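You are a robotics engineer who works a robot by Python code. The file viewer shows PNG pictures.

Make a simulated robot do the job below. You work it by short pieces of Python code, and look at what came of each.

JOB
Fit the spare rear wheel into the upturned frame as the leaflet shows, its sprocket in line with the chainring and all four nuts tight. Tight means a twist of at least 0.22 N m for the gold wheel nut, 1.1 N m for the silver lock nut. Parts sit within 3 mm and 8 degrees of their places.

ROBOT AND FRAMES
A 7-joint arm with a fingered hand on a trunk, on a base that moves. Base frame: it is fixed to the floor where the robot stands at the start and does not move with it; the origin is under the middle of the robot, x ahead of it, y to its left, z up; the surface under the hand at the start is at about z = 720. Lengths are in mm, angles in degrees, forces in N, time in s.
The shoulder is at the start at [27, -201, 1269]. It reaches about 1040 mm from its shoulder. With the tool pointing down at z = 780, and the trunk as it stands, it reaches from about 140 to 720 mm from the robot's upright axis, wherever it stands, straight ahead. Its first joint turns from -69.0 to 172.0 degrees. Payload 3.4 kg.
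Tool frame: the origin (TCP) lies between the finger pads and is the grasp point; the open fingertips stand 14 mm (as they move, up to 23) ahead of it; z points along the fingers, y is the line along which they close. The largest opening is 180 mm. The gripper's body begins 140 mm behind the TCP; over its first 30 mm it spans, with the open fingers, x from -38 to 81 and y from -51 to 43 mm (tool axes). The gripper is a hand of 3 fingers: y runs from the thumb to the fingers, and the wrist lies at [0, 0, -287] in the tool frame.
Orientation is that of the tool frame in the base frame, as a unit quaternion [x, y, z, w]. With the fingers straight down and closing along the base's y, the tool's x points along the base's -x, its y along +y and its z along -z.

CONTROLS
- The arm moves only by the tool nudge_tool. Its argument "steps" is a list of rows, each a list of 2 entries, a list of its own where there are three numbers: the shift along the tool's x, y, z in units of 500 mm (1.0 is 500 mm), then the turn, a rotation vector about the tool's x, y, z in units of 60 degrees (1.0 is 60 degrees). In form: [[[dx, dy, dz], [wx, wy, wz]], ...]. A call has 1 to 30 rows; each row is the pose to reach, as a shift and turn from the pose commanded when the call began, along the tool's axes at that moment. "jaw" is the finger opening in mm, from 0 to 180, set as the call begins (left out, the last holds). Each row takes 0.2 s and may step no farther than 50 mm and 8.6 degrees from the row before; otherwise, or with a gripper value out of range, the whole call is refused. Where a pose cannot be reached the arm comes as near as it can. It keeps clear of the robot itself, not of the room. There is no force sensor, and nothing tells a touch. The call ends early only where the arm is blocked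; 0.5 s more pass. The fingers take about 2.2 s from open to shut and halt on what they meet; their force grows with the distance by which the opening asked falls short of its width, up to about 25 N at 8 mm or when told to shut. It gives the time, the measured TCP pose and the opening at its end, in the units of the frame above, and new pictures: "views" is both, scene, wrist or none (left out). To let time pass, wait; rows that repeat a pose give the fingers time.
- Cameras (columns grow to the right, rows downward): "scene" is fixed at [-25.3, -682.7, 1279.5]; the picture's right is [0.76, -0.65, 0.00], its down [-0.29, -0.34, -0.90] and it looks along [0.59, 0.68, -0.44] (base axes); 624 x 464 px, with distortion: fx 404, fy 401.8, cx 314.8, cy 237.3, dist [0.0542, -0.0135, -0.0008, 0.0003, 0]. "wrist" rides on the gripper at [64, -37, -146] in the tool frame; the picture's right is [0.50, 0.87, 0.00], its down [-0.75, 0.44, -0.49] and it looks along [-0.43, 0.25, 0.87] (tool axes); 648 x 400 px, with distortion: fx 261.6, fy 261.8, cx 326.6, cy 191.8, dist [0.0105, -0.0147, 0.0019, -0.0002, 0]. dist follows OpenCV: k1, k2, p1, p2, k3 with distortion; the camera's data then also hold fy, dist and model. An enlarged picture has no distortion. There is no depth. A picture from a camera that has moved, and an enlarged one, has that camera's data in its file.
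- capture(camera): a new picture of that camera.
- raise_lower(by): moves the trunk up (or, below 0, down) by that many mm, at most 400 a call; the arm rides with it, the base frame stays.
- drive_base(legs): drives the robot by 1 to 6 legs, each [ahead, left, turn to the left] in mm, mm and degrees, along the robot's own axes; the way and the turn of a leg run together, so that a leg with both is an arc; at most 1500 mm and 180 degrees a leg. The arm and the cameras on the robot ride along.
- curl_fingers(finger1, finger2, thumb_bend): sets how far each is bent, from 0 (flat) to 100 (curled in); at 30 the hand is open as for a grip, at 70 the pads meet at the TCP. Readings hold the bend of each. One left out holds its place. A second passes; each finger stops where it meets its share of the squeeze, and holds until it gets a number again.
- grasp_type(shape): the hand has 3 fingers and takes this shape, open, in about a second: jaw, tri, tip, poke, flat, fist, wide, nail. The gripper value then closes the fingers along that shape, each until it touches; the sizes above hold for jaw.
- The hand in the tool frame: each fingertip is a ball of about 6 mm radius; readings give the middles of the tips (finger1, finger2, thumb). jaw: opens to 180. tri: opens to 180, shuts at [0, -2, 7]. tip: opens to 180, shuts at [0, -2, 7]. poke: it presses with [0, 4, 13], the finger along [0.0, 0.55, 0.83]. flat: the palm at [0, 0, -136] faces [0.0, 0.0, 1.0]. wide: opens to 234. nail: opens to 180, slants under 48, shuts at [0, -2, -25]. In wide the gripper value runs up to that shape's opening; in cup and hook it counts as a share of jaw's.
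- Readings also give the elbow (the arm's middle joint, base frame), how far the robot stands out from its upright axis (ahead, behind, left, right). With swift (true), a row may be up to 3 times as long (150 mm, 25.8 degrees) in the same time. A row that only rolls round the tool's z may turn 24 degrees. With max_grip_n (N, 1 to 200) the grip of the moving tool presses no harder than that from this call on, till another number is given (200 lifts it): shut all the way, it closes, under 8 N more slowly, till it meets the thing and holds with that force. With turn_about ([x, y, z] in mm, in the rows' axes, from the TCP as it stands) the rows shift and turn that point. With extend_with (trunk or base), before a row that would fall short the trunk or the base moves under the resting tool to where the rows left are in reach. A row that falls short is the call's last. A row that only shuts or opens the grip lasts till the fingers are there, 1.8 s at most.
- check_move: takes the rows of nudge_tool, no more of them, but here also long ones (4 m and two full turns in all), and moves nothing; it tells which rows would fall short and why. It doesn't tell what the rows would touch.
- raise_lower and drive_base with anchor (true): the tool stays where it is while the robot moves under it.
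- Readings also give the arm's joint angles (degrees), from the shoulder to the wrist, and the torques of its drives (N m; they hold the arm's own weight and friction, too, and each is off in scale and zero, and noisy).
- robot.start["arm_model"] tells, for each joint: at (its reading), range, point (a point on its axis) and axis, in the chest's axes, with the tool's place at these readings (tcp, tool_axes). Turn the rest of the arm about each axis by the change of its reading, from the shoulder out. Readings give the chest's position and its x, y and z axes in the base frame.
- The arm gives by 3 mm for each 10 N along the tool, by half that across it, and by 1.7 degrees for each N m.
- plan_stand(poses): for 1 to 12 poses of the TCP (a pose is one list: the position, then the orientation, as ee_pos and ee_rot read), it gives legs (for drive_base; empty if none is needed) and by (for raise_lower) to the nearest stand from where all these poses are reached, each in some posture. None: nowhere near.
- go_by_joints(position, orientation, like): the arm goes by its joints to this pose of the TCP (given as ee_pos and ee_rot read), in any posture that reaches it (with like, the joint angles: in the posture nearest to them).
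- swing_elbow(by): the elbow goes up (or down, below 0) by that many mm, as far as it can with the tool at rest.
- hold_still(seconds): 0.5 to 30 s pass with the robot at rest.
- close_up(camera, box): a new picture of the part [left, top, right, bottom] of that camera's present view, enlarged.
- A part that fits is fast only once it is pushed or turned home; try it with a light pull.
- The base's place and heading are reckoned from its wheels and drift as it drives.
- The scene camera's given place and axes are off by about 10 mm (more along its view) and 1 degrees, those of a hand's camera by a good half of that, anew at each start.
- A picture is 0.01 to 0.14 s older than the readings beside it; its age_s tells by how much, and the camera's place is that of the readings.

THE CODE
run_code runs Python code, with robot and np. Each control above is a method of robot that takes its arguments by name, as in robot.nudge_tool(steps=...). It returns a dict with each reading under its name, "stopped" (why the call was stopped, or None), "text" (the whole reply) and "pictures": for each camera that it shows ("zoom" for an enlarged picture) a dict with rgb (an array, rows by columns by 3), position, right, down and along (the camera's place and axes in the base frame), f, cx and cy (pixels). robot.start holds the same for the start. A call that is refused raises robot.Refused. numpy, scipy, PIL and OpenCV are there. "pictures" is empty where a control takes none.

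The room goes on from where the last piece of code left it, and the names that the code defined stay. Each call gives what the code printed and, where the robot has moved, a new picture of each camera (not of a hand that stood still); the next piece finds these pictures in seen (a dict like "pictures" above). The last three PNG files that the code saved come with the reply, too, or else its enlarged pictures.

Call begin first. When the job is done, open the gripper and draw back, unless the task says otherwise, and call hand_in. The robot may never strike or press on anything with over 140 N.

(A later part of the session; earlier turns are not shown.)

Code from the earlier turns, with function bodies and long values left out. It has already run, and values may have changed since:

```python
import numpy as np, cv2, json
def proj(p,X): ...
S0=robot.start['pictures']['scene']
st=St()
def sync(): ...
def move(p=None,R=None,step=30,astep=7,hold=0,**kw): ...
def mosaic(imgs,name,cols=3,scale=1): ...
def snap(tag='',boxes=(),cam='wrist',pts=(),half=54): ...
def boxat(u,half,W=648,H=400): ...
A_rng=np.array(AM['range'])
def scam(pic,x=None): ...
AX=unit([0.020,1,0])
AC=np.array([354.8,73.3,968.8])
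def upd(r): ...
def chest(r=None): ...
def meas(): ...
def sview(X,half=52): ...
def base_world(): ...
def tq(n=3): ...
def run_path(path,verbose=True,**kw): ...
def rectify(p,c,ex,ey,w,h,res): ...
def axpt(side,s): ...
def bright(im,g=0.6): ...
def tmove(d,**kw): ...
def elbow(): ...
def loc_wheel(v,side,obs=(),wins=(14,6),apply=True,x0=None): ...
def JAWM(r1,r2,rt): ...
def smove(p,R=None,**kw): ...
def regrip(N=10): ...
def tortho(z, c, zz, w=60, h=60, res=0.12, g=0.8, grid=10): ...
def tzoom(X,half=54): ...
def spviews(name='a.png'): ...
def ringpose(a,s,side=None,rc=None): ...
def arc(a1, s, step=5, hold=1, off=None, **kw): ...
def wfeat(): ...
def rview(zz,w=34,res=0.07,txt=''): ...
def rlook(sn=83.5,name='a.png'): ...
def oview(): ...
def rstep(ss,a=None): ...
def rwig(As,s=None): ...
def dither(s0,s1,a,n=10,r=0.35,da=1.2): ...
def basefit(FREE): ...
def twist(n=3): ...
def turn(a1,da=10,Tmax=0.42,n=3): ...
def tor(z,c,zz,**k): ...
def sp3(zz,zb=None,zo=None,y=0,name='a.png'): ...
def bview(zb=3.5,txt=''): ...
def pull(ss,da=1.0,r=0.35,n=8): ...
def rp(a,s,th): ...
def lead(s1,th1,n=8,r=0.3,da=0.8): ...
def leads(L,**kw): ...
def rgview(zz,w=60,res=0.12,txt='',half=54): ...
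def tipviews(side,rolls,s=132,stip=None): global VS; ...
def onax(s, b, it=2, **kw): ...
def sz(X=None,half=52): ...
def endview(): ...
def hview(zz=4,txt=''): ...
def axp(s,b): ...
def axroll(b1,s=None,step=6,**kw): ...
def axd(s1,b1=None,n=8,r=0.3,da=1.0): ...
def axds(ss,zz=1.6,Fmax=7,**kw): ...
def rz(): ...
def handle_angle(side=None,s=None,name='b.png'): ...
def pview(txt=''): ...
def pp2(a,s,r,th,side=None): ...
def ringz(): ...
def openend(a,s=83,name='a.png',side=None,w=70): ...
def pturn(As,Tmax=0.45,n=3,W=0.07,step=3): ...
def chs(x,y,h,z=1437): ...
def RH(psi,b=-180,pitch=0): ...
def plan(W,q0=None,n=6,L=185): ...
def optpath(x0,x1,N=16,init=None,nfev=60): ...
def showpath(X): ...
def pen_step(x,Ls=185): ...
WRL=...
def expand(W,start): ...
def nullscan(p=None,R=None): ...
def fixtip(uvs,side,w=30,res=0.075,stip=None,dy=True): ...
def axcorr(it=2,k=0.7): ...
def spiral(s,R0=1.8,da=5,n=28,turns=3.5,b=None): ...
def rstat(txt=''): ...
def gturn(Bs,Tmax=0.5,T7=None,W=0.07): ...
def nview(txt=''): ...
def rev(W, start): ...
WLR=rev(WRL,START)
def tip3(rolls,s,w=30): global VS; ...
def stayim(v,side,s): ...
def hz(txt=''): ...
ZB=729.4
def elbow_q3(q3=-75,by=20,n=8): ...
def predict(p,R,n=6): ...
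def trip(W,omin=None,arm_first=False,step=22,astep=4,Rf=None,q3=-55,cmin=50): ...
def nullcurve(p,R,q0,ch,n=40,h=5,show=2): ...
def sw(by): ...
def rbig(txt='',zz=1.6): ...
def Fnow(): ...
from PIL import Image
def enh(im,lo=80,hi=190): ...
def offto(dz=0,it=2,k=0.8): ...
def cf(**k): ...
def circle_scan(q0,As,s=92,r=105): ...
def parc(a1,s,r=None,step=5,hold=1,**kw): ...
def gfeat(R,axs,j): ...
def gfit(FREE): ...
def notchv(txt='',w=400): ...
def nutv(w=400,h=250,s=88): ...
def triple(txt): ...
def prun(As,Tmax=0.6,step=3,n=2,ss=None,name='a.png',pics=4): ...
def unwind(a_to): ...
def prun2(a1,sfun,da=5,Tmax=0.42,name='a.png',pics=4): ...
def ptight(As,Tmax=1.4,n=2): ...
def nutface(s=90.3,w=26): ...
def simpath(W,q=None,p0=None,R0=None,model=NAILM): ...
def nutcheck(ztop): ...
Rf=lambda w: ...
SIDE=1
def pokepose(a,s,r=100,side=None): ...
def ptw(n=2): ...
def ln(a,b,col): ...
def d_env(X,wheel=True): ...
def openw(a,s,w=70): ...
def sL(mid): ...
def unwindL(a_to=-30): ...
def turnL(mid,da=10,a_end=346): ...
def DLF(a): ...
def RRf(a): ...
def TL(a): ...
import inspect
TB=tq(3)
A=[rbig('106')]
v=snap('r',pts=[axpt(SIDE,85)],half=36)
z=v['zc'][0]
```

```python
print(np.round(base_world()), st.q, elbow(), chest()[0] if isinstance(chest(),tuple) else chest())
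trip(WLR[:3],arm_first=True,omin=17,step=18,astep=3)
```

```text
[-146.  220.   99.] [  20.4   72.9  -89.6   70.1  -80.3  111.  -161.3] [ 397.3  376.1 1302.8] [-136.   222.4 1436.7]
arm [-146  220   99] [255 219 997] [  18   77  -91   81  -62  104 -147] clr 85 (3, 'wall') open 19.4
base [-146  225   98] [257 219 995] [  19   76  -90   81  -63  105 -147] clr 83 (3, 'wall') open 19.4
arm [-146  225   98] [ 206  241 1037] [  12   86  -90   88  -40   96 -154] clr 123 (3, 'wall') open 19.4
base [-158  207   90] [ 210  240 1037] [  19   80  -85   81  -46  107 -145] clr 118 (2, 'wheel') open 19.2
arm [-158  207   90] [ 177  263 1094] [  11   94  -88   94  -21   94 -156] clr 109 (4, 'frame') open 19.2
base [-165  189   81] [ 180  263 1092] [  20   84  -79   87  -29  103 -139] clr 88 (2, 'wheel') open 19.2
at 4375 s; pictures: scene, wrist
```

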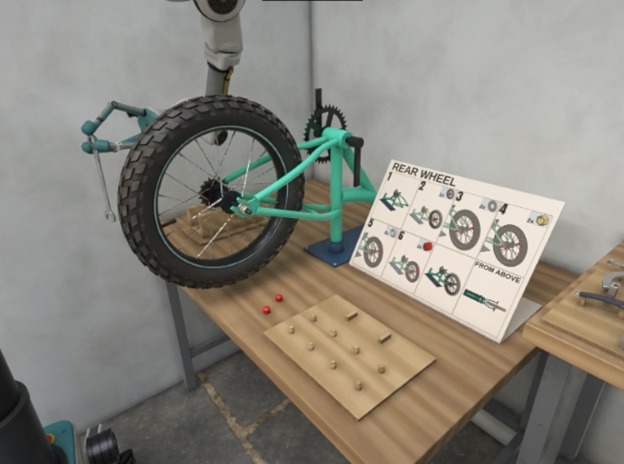

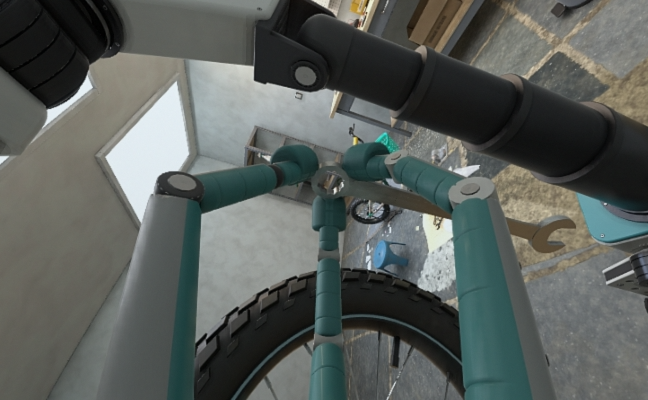

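```python
trip(WLR[3:],arm_first=True,omin=17,step=18,astep=3,Rf=lambda w:RH(w[6],-168))
print(chest()[0])
```

```text
arm [-171  193   80] [ 162  279 1177] [  17  100  -81  104  -14   93 -142] clr 124 (3, 'wheel') open 18.9
base [-170  168   68] [ 163  277 1177] [  26   82  -69   95  -22   99 -120] clr 64 (3, 'wheel') open 19.3
arm [-170  168   68] [ 172  248 1287] [  24  106  -72  112   -7   94 -127] clr 113 (4, 'wheel') open 19.3
base [-186  150   56] [ 173  248 1287] [  31   82  -57  101  -16   98 -102] clr 85 (3, 'wheel') open 19.3
arm [-187  150   56] [ 179  139 1353] [  28  117  -73  115   -1   98 -126] clr 115 (4, 'wheel') open 19.3
base [-196  126   40] [ 180  140 1354] [ 33  82 -49 104 -13  96 -92] clr 114 (4, 'wheel') open 19.8
arm [-196  126   40] [ 183   21 1370] [  28  118  -72  113    3   98 -124] clr 187 (4, 'wheel') open 20.4
base [-190  111   25] [ 178   31 1373] [ 30  86 -47 106  -9  92 -93] clr 181 (4, 'wheel') open 20.3
arm [-190  111   25] [ 233  -36 1365] [  26  106  -60  108    7   87 -113] clr 241 (4, 'wheel') open 20.5
base [-171   84    9] [ 234  -32 1366] [ 36  73 -46 102 -15  83 -83] clr 102 (2, 'scam') open 19.6
arm [-171   84    9] [ 300  -66 1341] [ 28  79 -43  99  -9  74 -91] clr 83 (2, 'scam') open 20.0
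base [-141   69   -1] [ 299  -65 1339] [ 40  63 -48  97 -20  74 -80] clr 77 (2, 'scam') open 20.3
arm [-141   69   -1] [ 354  -92 1280] [ 35  62 -48  90 -20  70 -87] clr 76 (2, 'scam') open 20.3
base [-141   69   -1] [ 354  -92 1280] [ 35  62 -48  90 -20  70 -87] clr 76 (2, 'scam') open 20.3
[-140.2   61.6 1438. ]
at 4416 s; pictures: scene, wrist
```

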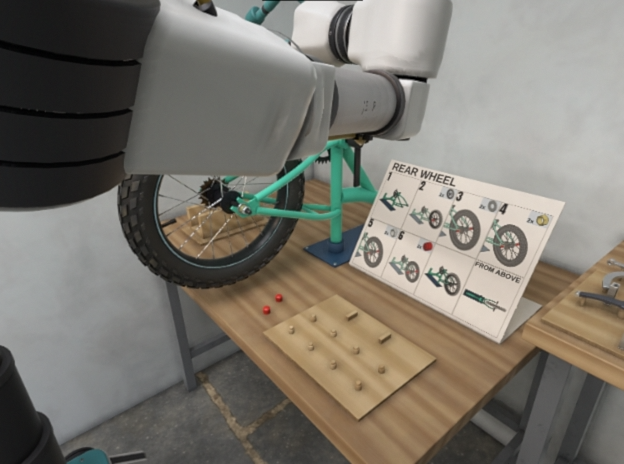

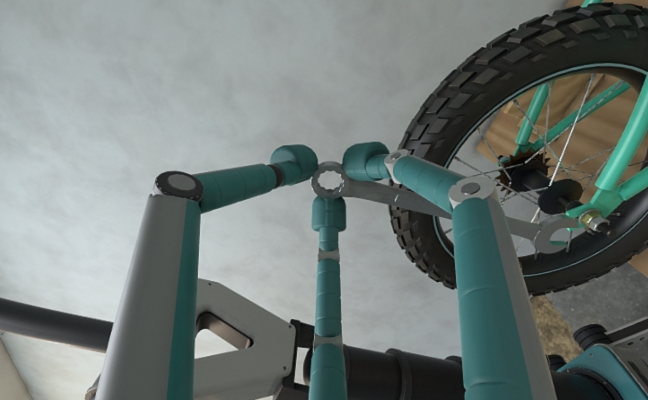

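```python
r=upd(robot.raise_lower(by=-150)); sync(); SIDE=-1; STL=104.2
v=snap(); loc_wheel(v,SIDE,wins=(20,10,6))
print(st.p,st.q,np.round(base_world(),1),AC,AX,axpt(-1,104.2),st.r['opening'])
Image.fromarray(sz(np.array([493,-260,735.]),110)).save('a.png')
```

```text
loc_wheel [-4.79, -13.5, -1.05, 1.05] 147 med 0.05 []
[ 349.1 -103.3 1130.8] [ 25.3  52.8 -27.3  88.5 -34.2  75.9 -76.7] [-144.3   64.8   -1.9] [354.8  73.3 968.8] [0. 1. 0.] [353.6 -32.9 969.7] 20.3
at 4419 s; pictures: scene, wrist, a.png
```

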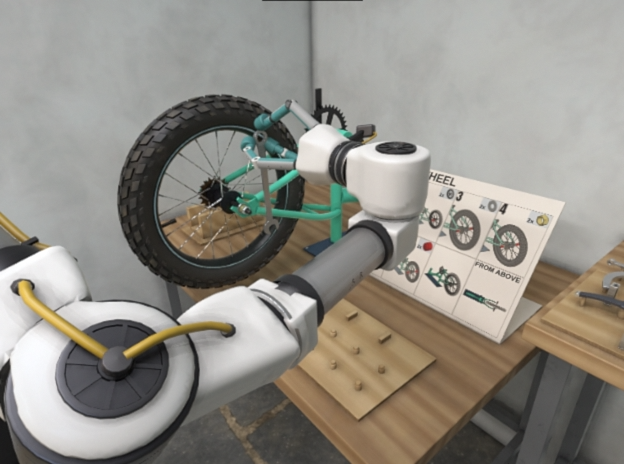

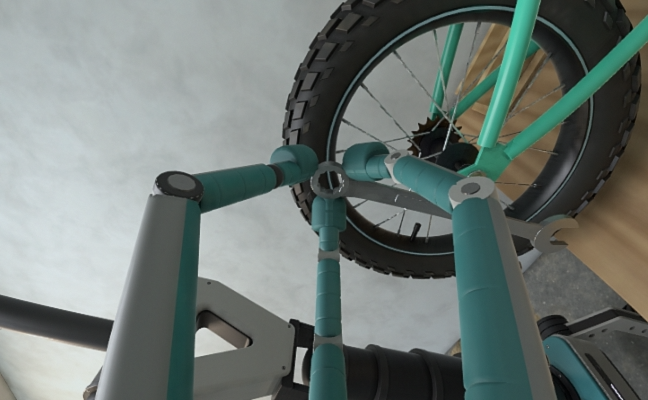

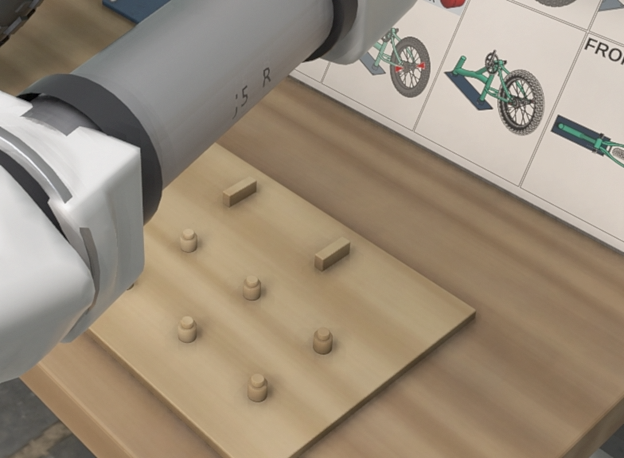

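```python
def topview(z,c,wx,wy,res,grid=20,zz=None):
    im=rectify(z,c,[0,-1,0],[-1,0,0],wy,wx,res).copy()
    for y in np.arange(np.ceil((c[1]-wy/2)/grid)*grid,c[1]+wy/2,grid):
        i=int(round((c[1]+wy/2-y)/res))
        if 0<=i<im.shape[1]: im[::6,i]=(0,0,255); cv2.putText(im,'%d'%y,(i+2,12),0,0.4,(255,0,0),1)
    for x in np.arange(np.ceil((c[0]-wx/2)/grid)*grid,c[0]+wx/2,grid):
        i=int(round((c[0]+wx/2-x)/res))
        if 0<=i<im.shape[0]: im[i,::6]=(0,0,255); cv2.putText(im,'%d'%x,(2,i-2),0,0.4,(255,0,0),1)
    return im
z=sview(np.array([470,-270,735.]),85)
A=[topview(z,np.array([470,-270,740.4]),260,300,0.4),topview(scam(S0),np.array([470,-270,743.4]),260,300,0.4)]
mosaic(A,'a.png',2,1)
print(A_rng)
```

```text
[[ -66.  170.]
 [ -23.  147.]
 [-147.  147.]
 [   2.  144.]
 [-164.  164.]
 [-115.  115.]
 [-172.  172.]]
at 4419 s; pictures: a.png
```

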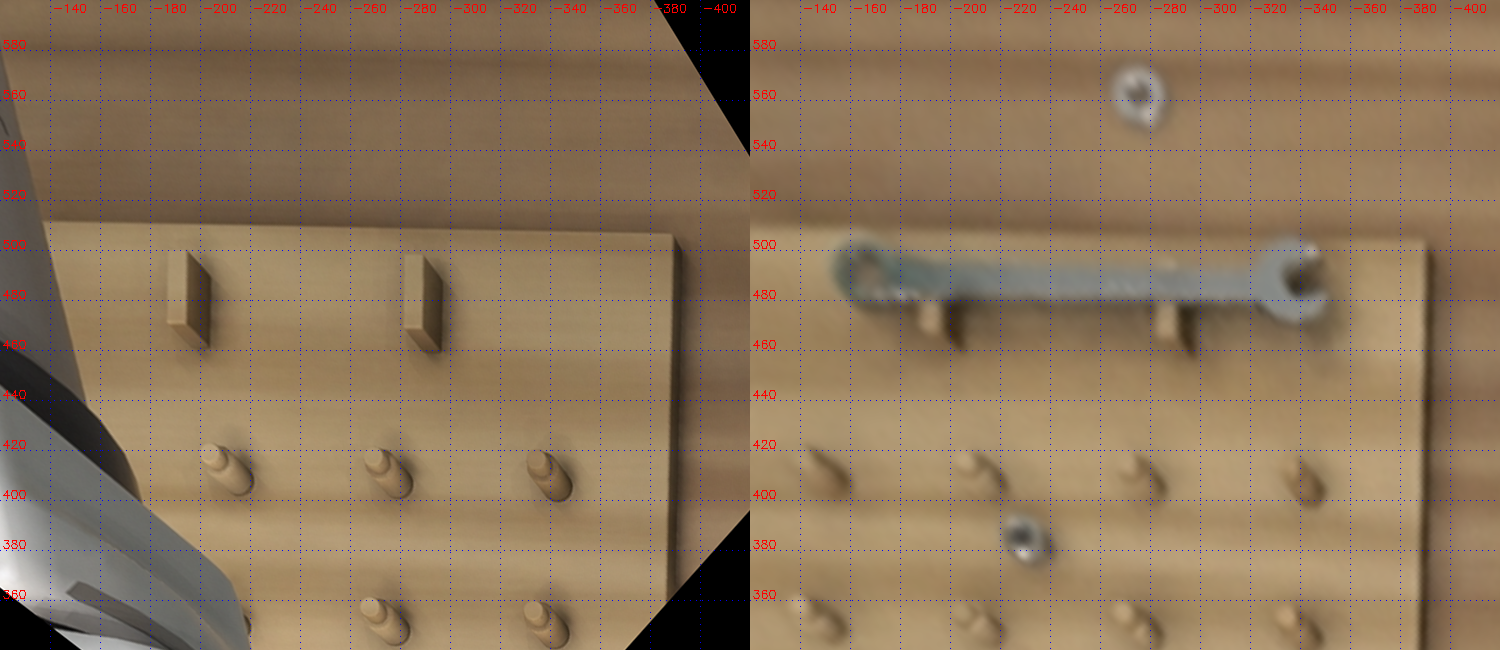

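```python
r=upd(robot.raise_lower(by=-143)); sync(); print(st.p,st.q,chest()[0],elbow(),st.r['opening'])
A=[rbig('now'),cv2.resize(hview(),(654,654))]
z=robot.close_up(camera='wrist',box=[500,190,600,280])['pictures']['zoom']
A.append(cv2.resize(tortho(z,(42,163),5.5,60,60,0.1,0.7,10),(654,654)))
mosaic(A,'a.png',3,1)
print(JAWM)
Image.fromarray(sz(st.p-[0,0,80],80)).save('b.png')
```

```text
[ 348.3 -101.8  988.5] [ 22.7  49.  -14.6  93.7 -40.9  78.4 -70.9] [-106.6   59.  1146.4] [  -3.6 -425.3  904.8] 20.3
<function JAWM at 0x7f2edde034c0>
at 4421 s; pictures: scene, wrist, a.png, b.png
```

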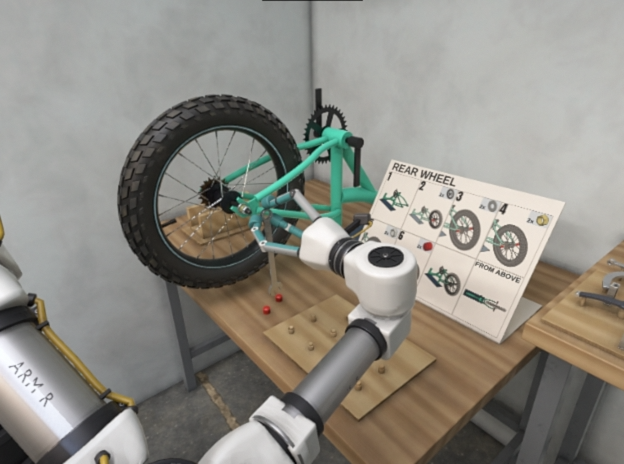

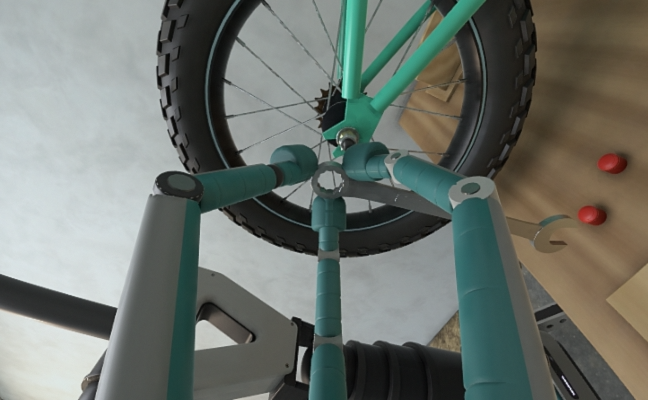

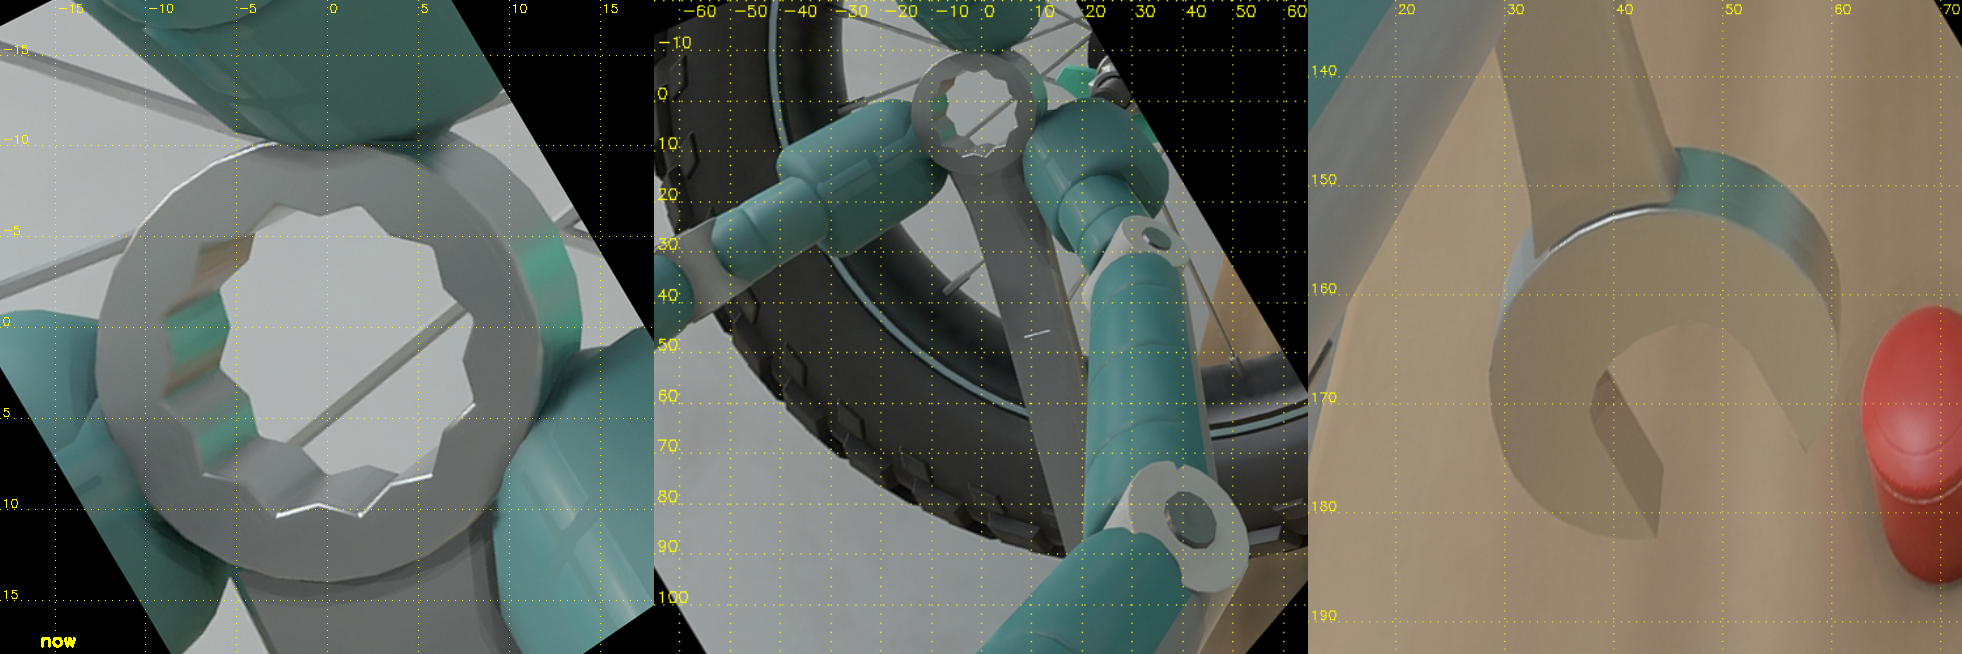

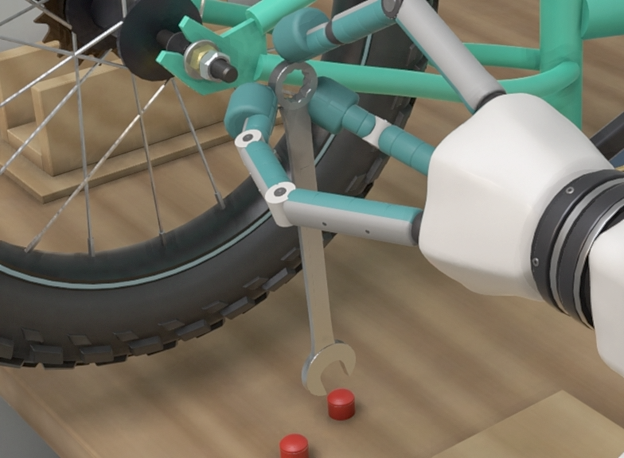

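```python
PHI=74.4; UT=np.array([np.cos(np.radians(PHI)),np.sin(np.radians(PHI)),0]); XR=487.; YT=-341.; ZR=740.4
def laypose(th,tau,h=3.0):
    t,w=np.radians(th),np.radians(tau)
    d=np.array([0,-np.cos(t),-np.sin(t)]); z=np.array([0,np.sin(t),-np.cos(t)])*np.cos(w)+np.array([1.,0,0])*np.sin(w)
    R=np.c_[d,np.cross(z,d),z]@np.c_[UT,np.cross([0,0,1],UT),[0,0,1]].T
    n=np.cross([0,0,1],UT)
    tip=UT*182+[0,0,9.5]; p=np.array([XR,YT,0])-R@tip*[1,1,0]
    head=[UT*168+16*(UT*np.cos(a)+n*np.sin(a))+[0,0,zz] for a in np.radians([-90,-60,-30,30,60,90]) for zz in (3.7,9.5)]
    z1=max(ZB-(R@x)[2] for x in head)
    bar=[UT*l+n*k+[0,0,8.6] for l in np.arange(10,155,2.) for k in(-7,7)]
    z2=max([ZR-(R@x)[2] for x in bar if min(abs(p[1]+(R@x)[1]+286),abs(p[1]+(R@x)[1]+191))<5]+[0])
    p[2]=max(z1,z2)+h; return p,R
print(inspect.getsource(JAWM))
for tw in (20,35,50):
    print('tw',tw)
    W=[([400,-230,960],RH(90-tw/2,-165)),laypose(90,tw,40)]+[laypose(th,tw*min(1,th/70)) for th in (80,70,60,50,40,30,20,10,0)]
    q=simpath(W,model=JAWM(20))
```

```text
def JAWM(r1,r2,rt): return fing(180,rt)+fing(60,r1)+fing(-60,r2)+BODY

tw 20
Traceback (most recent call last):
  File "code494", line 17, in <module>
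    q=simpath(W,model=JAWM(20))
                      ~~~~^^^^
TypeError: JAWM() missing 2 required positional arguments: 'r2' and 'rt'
at 4421 s; pictures: none, as the robot has not moved
```

```python
for tw in (20,35,50):
    print('tw',tw)
    W=[([400,-230,960],RH(90-tw/2,-165)),laypose(90,tw,40)]+[laypose(th,tw*min(1,th/70)) for th in (80,70,60,50,40,30,20,10,0)]
    q=simpath(W,model=JAWM(16,16,16))
```

```text
tw 20
[ 400 -230  960] [ 25.  52. -13.  73. -37.  88. -77.] e0.0 87 (2, 'scam') {'tire': 190, 'table': 180, 'axle': 49, 'stays': 87, 'stand': 507}
[ 484. -350.  951.] [ 46.  49. -21.  38. -40.  99. -84.] e0.0 88 (2, 'scam') {'tire': 285, 'table': 172, 'axle': 177, 'stays': 211, 'stand': 618}
[ 484. -318.  914.] [ 41.  52. -22.  49. -45.  90. -85.] e0.0 103 (2, 'scam') {'tire': 341, 'table': 157, 'axle': 282, 'stays': 292, 'stand': 679}
[ 484. -287.  907.] [ 39.  55. -22.  61. -51.  82. -81.] e0.0 87 (2, 'scam') {'tire': 310, 'table': 158, 'axle': 257, 'stays': 261, 'stand': 648}
[ 484. -258.  896.] [ 43.  56. -27.  67. -59.  80. -76.] e0.0 86 (2, 'scam') {'tire': 278, 'table': 155, 'axle': 237, 'stays': 230, 'stand': 618}
[ 485. -231.  879.] [ 48.  56. -32.  72. -69.  80. -71.] e0.0 88 (2, 'scam') {'tire': 248, 'table': 139, 'axle': 220, 'stays': 203, 'stand': 586}
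[ 485. -208.  858.] [ 54.  55. -38.  75. -79.  81. -65.] e0.0 97 (2, 'scam') {'tire': 222, 'table': 118, 'axle': 198, 'stays': 182, 'stand': 556}
[ 486. -188.  832.] [ 59.  52. -43.  78. -88.  84. -59.] e0.0 115 (2, 'scam') {'tire': 202, 'table': 94, 'axle': 181, 'stays': 155, 'stand': 530}
[ 486. -173.  804.] [ 64.  48. -49.  78. -98.  87. -54.] e0.0 125 (4, 'leaf') {'tire': 173, 'table': 67, 'axle': 173, 'stays': 131, 'stand': 509}
[ 487. -163.  775.] [  67.   43.  -55.   77. -106.   91.  -50.] e0.0 116 (4, 'leaf') {'tire': 151, 'table': 39, 'axle': 149, 'stays': 122, 'stand': 481}
[ 487. -159.  752.] [  71.   37.  -61.   74. -113.   96.  -46.] e0.0 89 (4, 'frame') {'tire': 138, 'table': 18, 'axle': 125, 'stays': 96, 'stand': 459}
tw 35
[ 400 -230  960] [ 16.  53.  -6.  81. -37.  78. -76.] e0.0 82 (2, 'scam') {'tire': 190, 'table': 180, 'axle': 49, 'stays': 87, 'stand': 507}
[ 482. -349.  951.] [ 22.  53.  -5.  65. -37.  73. -78.] e0.0 80 (2, 'scam') {'tire': 286, 'table': 172, 'axle': 175, 'stays': 209, 'stand': 616}
[ 482. -317.  914.] [ 19.  54.  -6.  72. -43.  68. -80.] e0.0 77 (2, 'scam') {'tire': 337, 'table': 157, 'axle': 279, 'stays': 288, 'stand': 675}
[ 482. -286.  908.] [ 18.  58.  -8.  80. -50.  61. -77.] e0.0 66 (2, 'scam') {'tire': 307, 'table': 159, 'axle': 254, 'stays': 258, 'stand': 644}
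[ 482. -257.  896.] [ 26.  61. -16.  82. -59.  62. -73.] e0.0 60 (2, 'scam') {'tire': 278, 'table': 156, 'axle': 235, 'stays': 230, 'stand': 615}
[ 483. -231.  879.] [ 35.  61. -24.  84. -69.  65. -68.] e0.0 60 (2, 'scam') {'tire': 249, 'table': 139, 'axle': 217, 'stays': 203, 'stand': 587}
[ 484. -207.  858.] [ 45.  59. -31.  85. -80.  71. -61.] e0.0 68 (2, 'scam') {'tire': 223, 'table': 118, 'axle': 191, 'stays': 182, 'stand': 556}
[ 485. -188.  833.] [ 53.  55. -38.  85. -91.  77. -56.] e0.0 88 (2, 'scam') {'tire': 202, 'table': 94, 'axle': 175, 'stays': 155, 'stand': 530}
[ 485. -173.  805.] [  60.   49.  -45.   83. -100.   84.  -52.] e0.0 120 (2, 'scam') {'tire': 174, 'table': 67, 'axle': 166, 'stays': 131, 'stand': 509}
[ 486. -163.  775.] [  65.   43.  -52.   80. -109.   91.  -49.] e0.0 121 (4, 'frame') {'tire': 151, 'table': 39, 'axle': 144, 'stays': 122, 'stand': 481}
[ 487. -159.  752.] [  69.   37.  -58.   74. -115.   97.  -47.] e0.0 89 (4, 'frame') {'tire': 138, 'table': 18, 'axle': 125, 'stays': 96, 'stand': 459}
tw 50
[ 400 -230  960] [  7.  52.   1.  89. -38.  69. -74.] e0.0 86 (2, 'scam') {'tire': 190, 'table': 180, 'axle': 50, 'stays': 88, 'stand': 507}
[ 480. -347.  951.] [  5.  50.   8.  84. -41.  52. -73.] e0.0 89 (2, 'scam') {'tire': 287, 'table': 172, 'axle': 173, 'stays': 207, 'stand': 614}
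[ 480. -315.  914.] [  3.  51.   6.  88. -48.  47. -76.] e0.0 97 (2, 'scam') {'tire': 333, 'table': 156, 'axle': 270, 'stays': 284, 'stand': 671}
[ 480. -284.  907.] [  2.  55.   3.  95. -55.  40. -74.] e0.0 84 (2, 'scam') {'tire': 303, 'table': 158, 'axle': 244, 'stays': 255, 'stand': 640}
[ 481. -256.  896.] [  9.  62.  -5.  95. -61.  43. -71.] e0.0 60 (2, 'scam') {'tire': 277, 'table': 155, 'axle': 230, 'stays': 230, 'stand': 612}
[ 481. -230.  880.] [ 22.  65. -17.  94. -71.  49. -65.] e0.0 51 (2, 'scam') {'tire': 249, 'table': 138, 'axle': 208, 'stays': 203, 'stand': 585}
[ 482. -207.  859.] [ 36.  62. -27.  93. -83.  59. -58.] e0.0 51 (2, 'scam') {'tire': 223, 'table': 117, 'axle': 184, 'stays': 182, 'stand': 557}
[ 484. -188.  834.] [ 47.  57. -35.  91. -94.  70. -53.] e0.0 67 (2, 'scam') {'tire': 202, 'table': 93, 'axle': 170, 'stays': 155, 'stand': 530}
[ 485. -173.  805.] [  56.   51.  -42.   88. -103.   81.  -50.] e0.0 100 (2, 'scam') {'tire': 175, 'table': 66, 'axle': 159, 'stays': 131, 'stand': 509}
[ 486. -163.  775.] [  63.   44.  -49.   82. -110.   90.  -48.] e0.0 121 (4, 'frame') {'tire': 151, 'table': 38, 'axle': 140, 'stays': 122, 'stand': 482}
[ 487. -159.  752.] [  68.   36.  -56.   74. -117.   98.  -47.] e0.0 89 (4, 'frame') {'tire': 138, 'table': 18, 'axle': 125, 'stays': 96, 'stand': 459}
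at 4421 s; pictures: none, as the robot has not moved
```

```python
TW=22
smove([400,-230,960],RH(90-TW/2,-165),step=15,astep=2.5,verbose=False); print(st.r['opening'],st.q)
smove(*laypose(90,TW,40),step=15,astep=2.5,hold=2,verbose=False); print(st.r['opening'],st.q,st.p-st.cp)
def tipw(): 
    p,R=meas()[:2]; return p+R@(UT*182+[0,0,6.5])
print(tipw())
def layview(X=None,half=60):
    X=np.array([487,-290,760.]) if X is None else X
    box=[int(round(x)) for x in boxat(proj(scam(S0),X),half,624,464)]
    z=robot.close_up(camera='scene',box=box)['pictures']['zoom']; c=scam(z); im=bright(z['rgb'],0.8).copy()
    T=tipw()
    for P,col in ((T,(255,0,0)),(np.r_[T[:2],ZB],(0,0,255))):
        u=proj(c,P); cv2.circle(im,(int(u[0]),int(u[1])),3,col,-1)
    return im
Image.fromarray(layview()).save('a.png')
```

```text
clear 85 (2, 'scam') elbow [  -6. -443.  923.]
20.2 [ 23.8  52.2 -11.4  75.4 -37.3  85.7 -76.1]
  clear 105 (2, 'scam') elbow [  64. -433.  957.]
20.3 [ 42.   50.4 -18.1  45.3 -39.   93.9 -81.8] [ 2.1 -0.2  2.9]
[ 489.1 -343.5  772.1]
at 4427 s; pictures: scene, wrist, a.png
```

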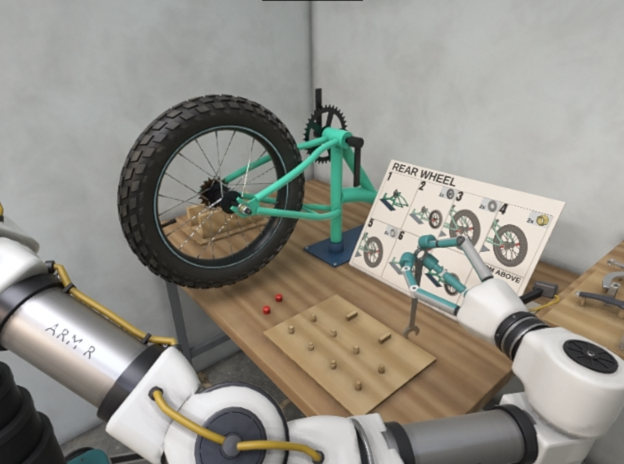

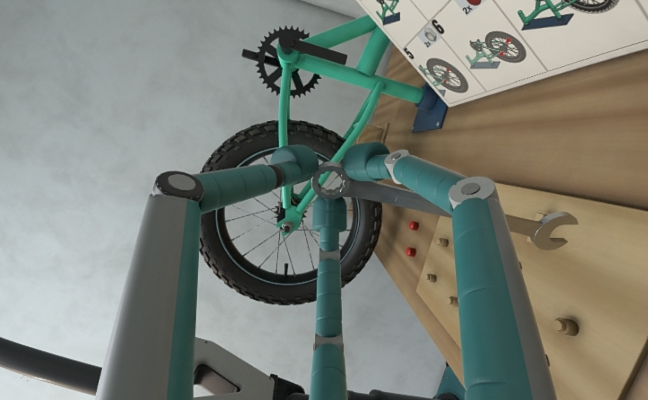

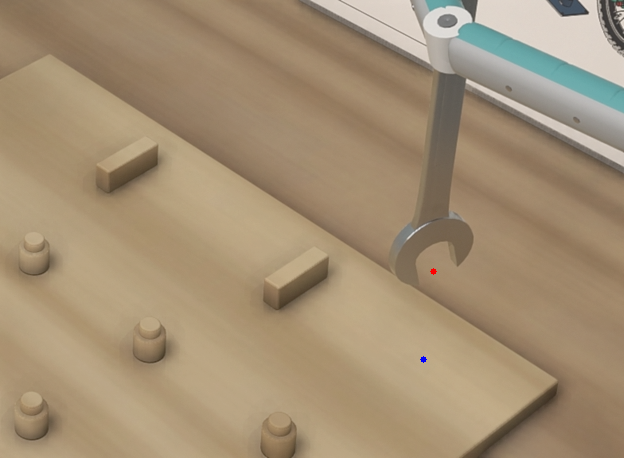

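```python
def tauof(th): return TW*min(1,th/70)
def headview(txt=''):
    z=robot.close_up(camera='wrist',box=[490,180,600,290])['pictures']['zoom']
    im=tortho(z,(45,162),1.7,70,70,0.15,0.7,10); cv2.putText(im,txt,(40,im.shape[0]-8),0,0.6,(255,255,0),2); return im
def layarc(th0,th1,h=3,step=2):
    n=int(np.ceil(abs(th1-th0)/step)); path=[laypose(t,tauof(t),h) for t in np.linspace(th0,th1,n+1)[1:]]
    run_path(path+[path[-1]]*2,verbose=False); print(th1,'open',st.r['opening'],'tip',tipw().round(1),'err',(st.p-st.cp).round(1),st.q.round(0))
A=[headview('90')]
move(*laypose(88,TW,3),step=8,hold=2,verbose=False); print(tipw())
layarc(88,70); A.append(headview('70')); B=[layview()]
layarc(70,50); A.append(headview('50')); B.append(layview())
mosaic(A,'a.png',3,1); mosaic(B,'b.png',2,1)
```

```text
[ 489.5 -343.6  734.2]
70 open 20.1 tip [ 486.6 -342.9  735.4] err [ 0.8 -1.   1.9] [ 36.  56. -20.  66. -51.  79. -79.]
50 open 20.1 tip [ 487.8 -343.   736.7] err [ 1.1 -0.1  1. ] [ 46.  58. -31.  75. -69.  77. -70.]
at 4433 s; pictures: scene, wrist, a.png, b.png
```

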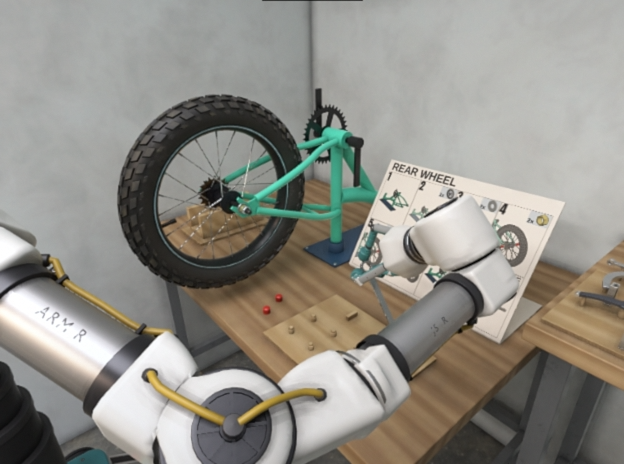

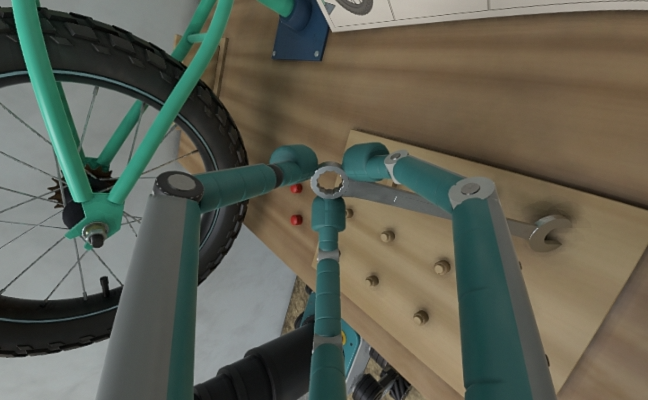

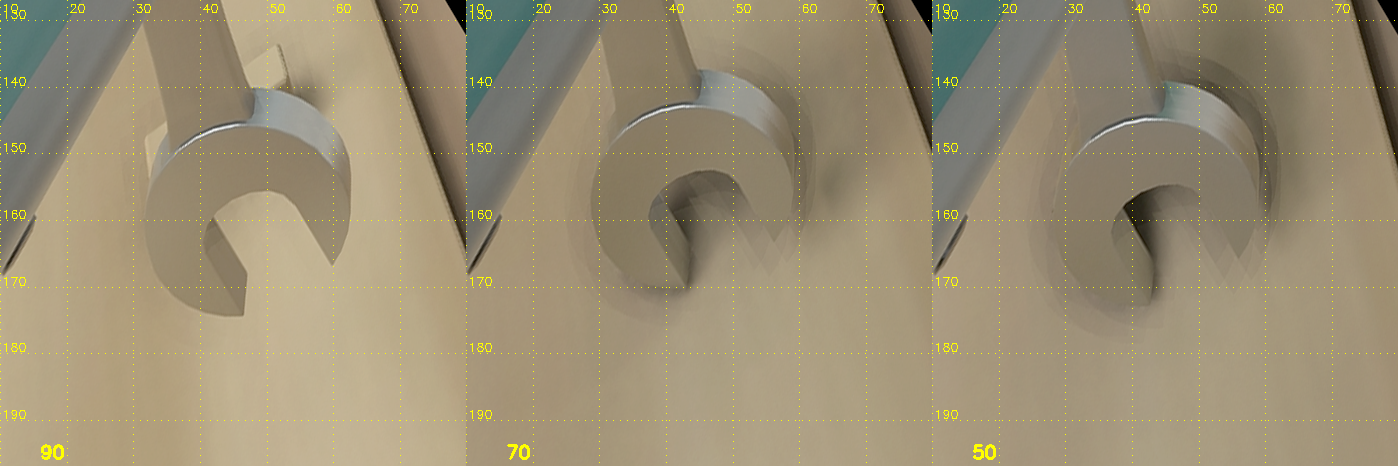

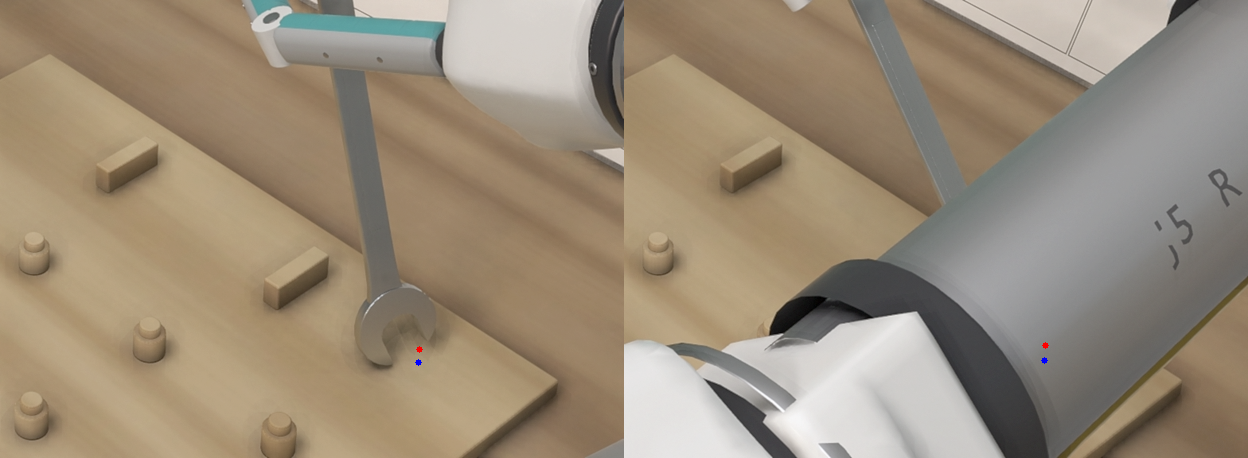

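```python
layarc(50,30); A=[headview('30')]
layarc(30,12); A.append(headview('12')); A.append(cv2.resize(rbig(),(466,466)))
mosaic(A,'a.png',3,1)
v=snap(boxes=[[300,130,600,300]]); z=v['zc'][0]
B=[topview(z,np.array([487,-250,740.4]),100,240,0.25),cv2.resize(layview(np.array([487,-250,750.]),70),(545,400))]
Image.fromarray(np.hstack(B)).save('b.png')
```

```text
30 open 19.8 tip [ 488.3 -342.9  739.3] err [ 1.3 -0.5  3.1] [ 59.  53. -43.  80. -89.  83. -58.]
12 open 20.9 tip [ 487.8 -342.5  736.8] err [ 0.3 -1.   0.6] [  67.   44.  -54.   79. -105.   90.  -50.]
at 4438 s; pictures: scene, wrist, a.png, b.png
```

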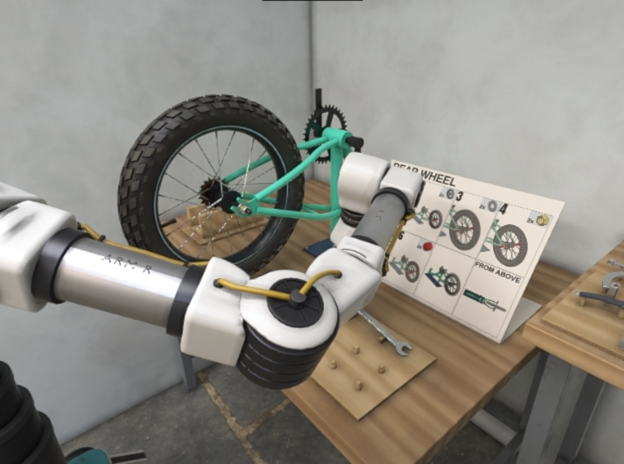

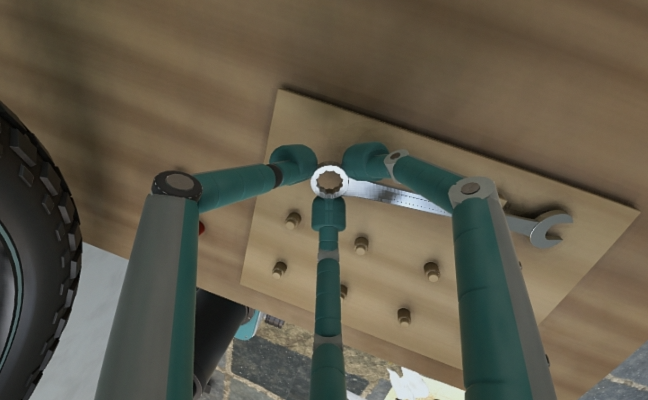

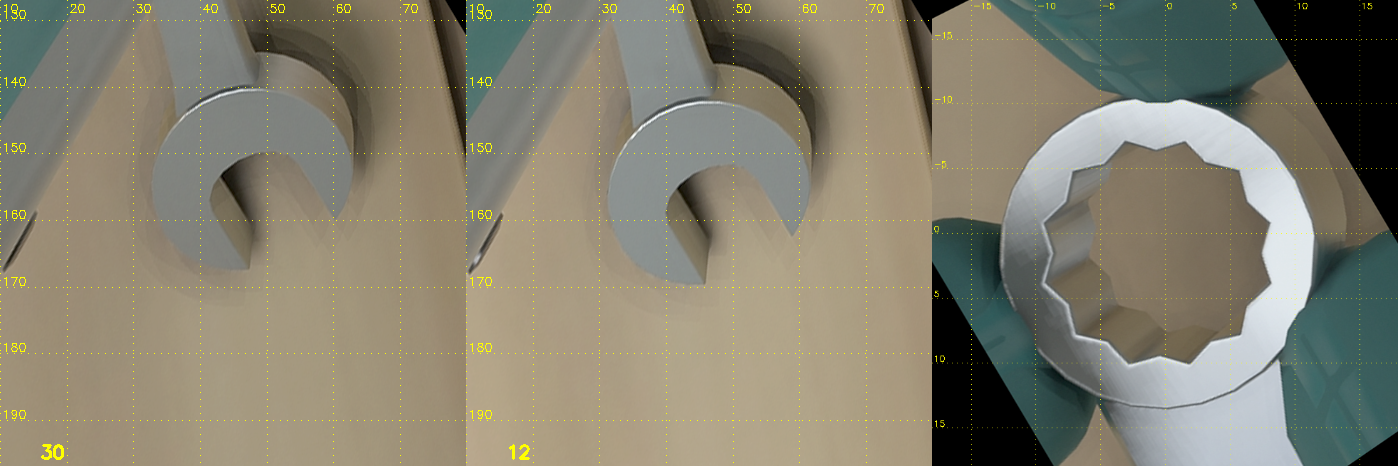

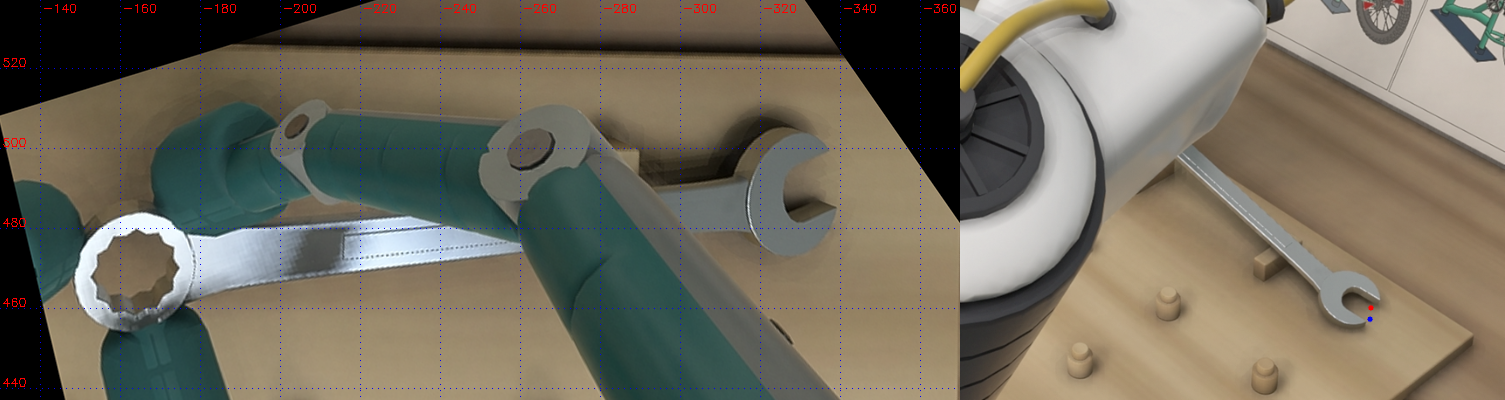

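```python
layarc(12,6,h=2.5,step=1.5); layarc(6,0,h=2.5,step=1.5); A=[headview('0')]
print(meas()[0])
v=snap(boxes=[[300,130,600,300]]); z=v['zc'][0]
B=[topview(z,np.array([487,-250,743]),100,240,0.25),cv2.resize(layview(np.array([487,-230,750.]),60),(545,400))]
Image.fromarray(np.hstack(B)).save('b.png'); mosaic(A+[cv2.resize(hview(),(466,466))],'a.png',2,1)
```

```text
6 open 20.9 tip [ 487.6 -341.5  741.2] err [ 0.1 -0.7  2. ] [  69.   41.  -57.   78. -109.   93.  -47.]
0 open 20.9 tip [ 488.6 -340.5  746.1] err [1.5 0.4 0.4] [  71.   38.  -61.   75. -113.   96.  -45.]
[ 488.3 -158.5  752. ]
at 4441 s; pictures: scene, wrist, b.png, a.png
```

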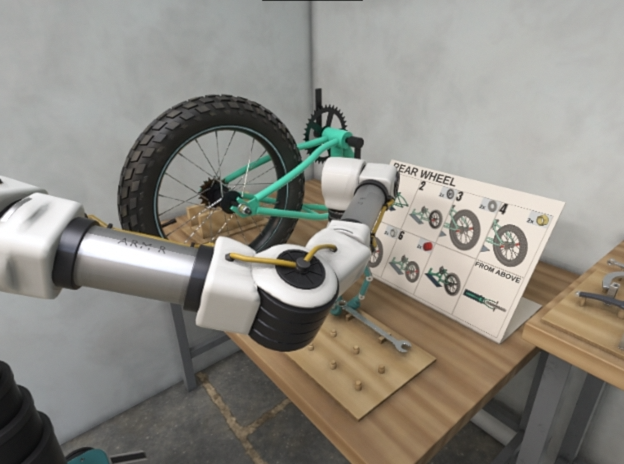

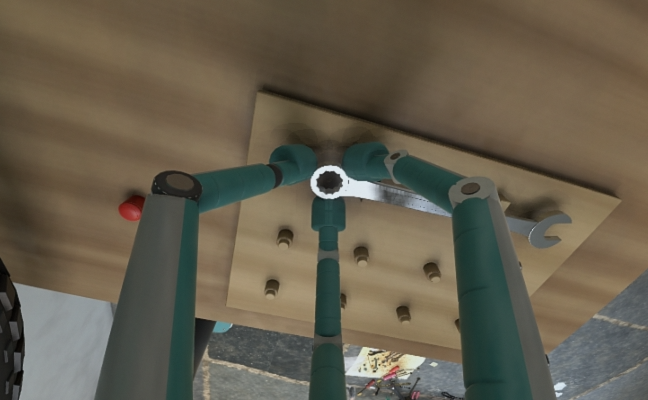

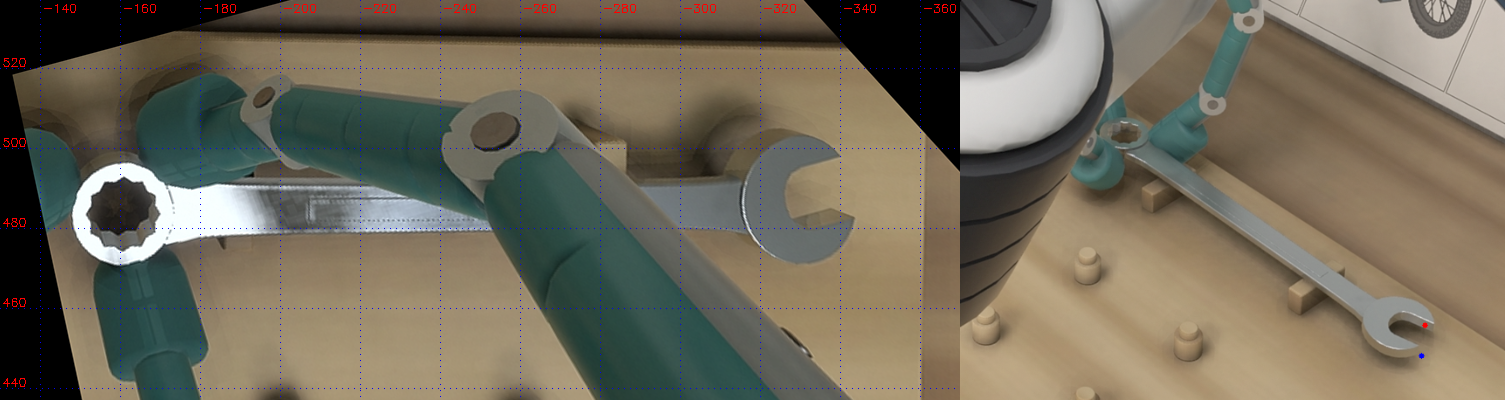

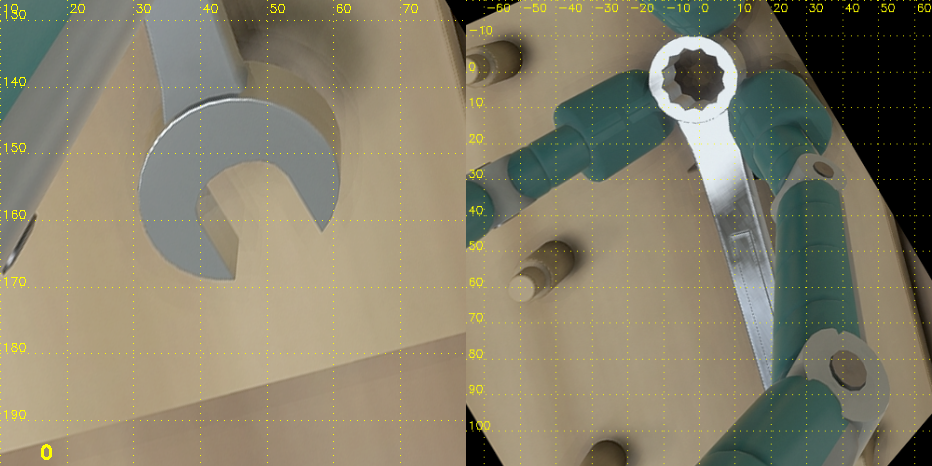

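```python
move(st.cp+[0,0,-2.0],hold=2,verbose=False); print(meas()[0]); A=[layview(np.array([487,-230,750.]),50)]
tmove([0,0,0],jaw=29,hold=5,verbose=False); print(st.r['opening'],st.r['fingertips'])
move(st.cp+[0,0,4],hold=1,verbose=False); A.append(layview(np.array([487,-230,750.]),50))
move(st.cp+[0,0,12],step=4,hold=1,verbose=False); A.append(layview(np.array([487,-230,750.]),50))
mosaic(A,'a.png',3,1)
```

```text
[ 487.4 -159.3  749.7]
29.4 [[18.3, 9.4, 6.8], [-18.1, 10.1, 7.4], [0.6, -19.8, 7.4]]
at 4445 s; pictures: scene, wrist, a.png
```

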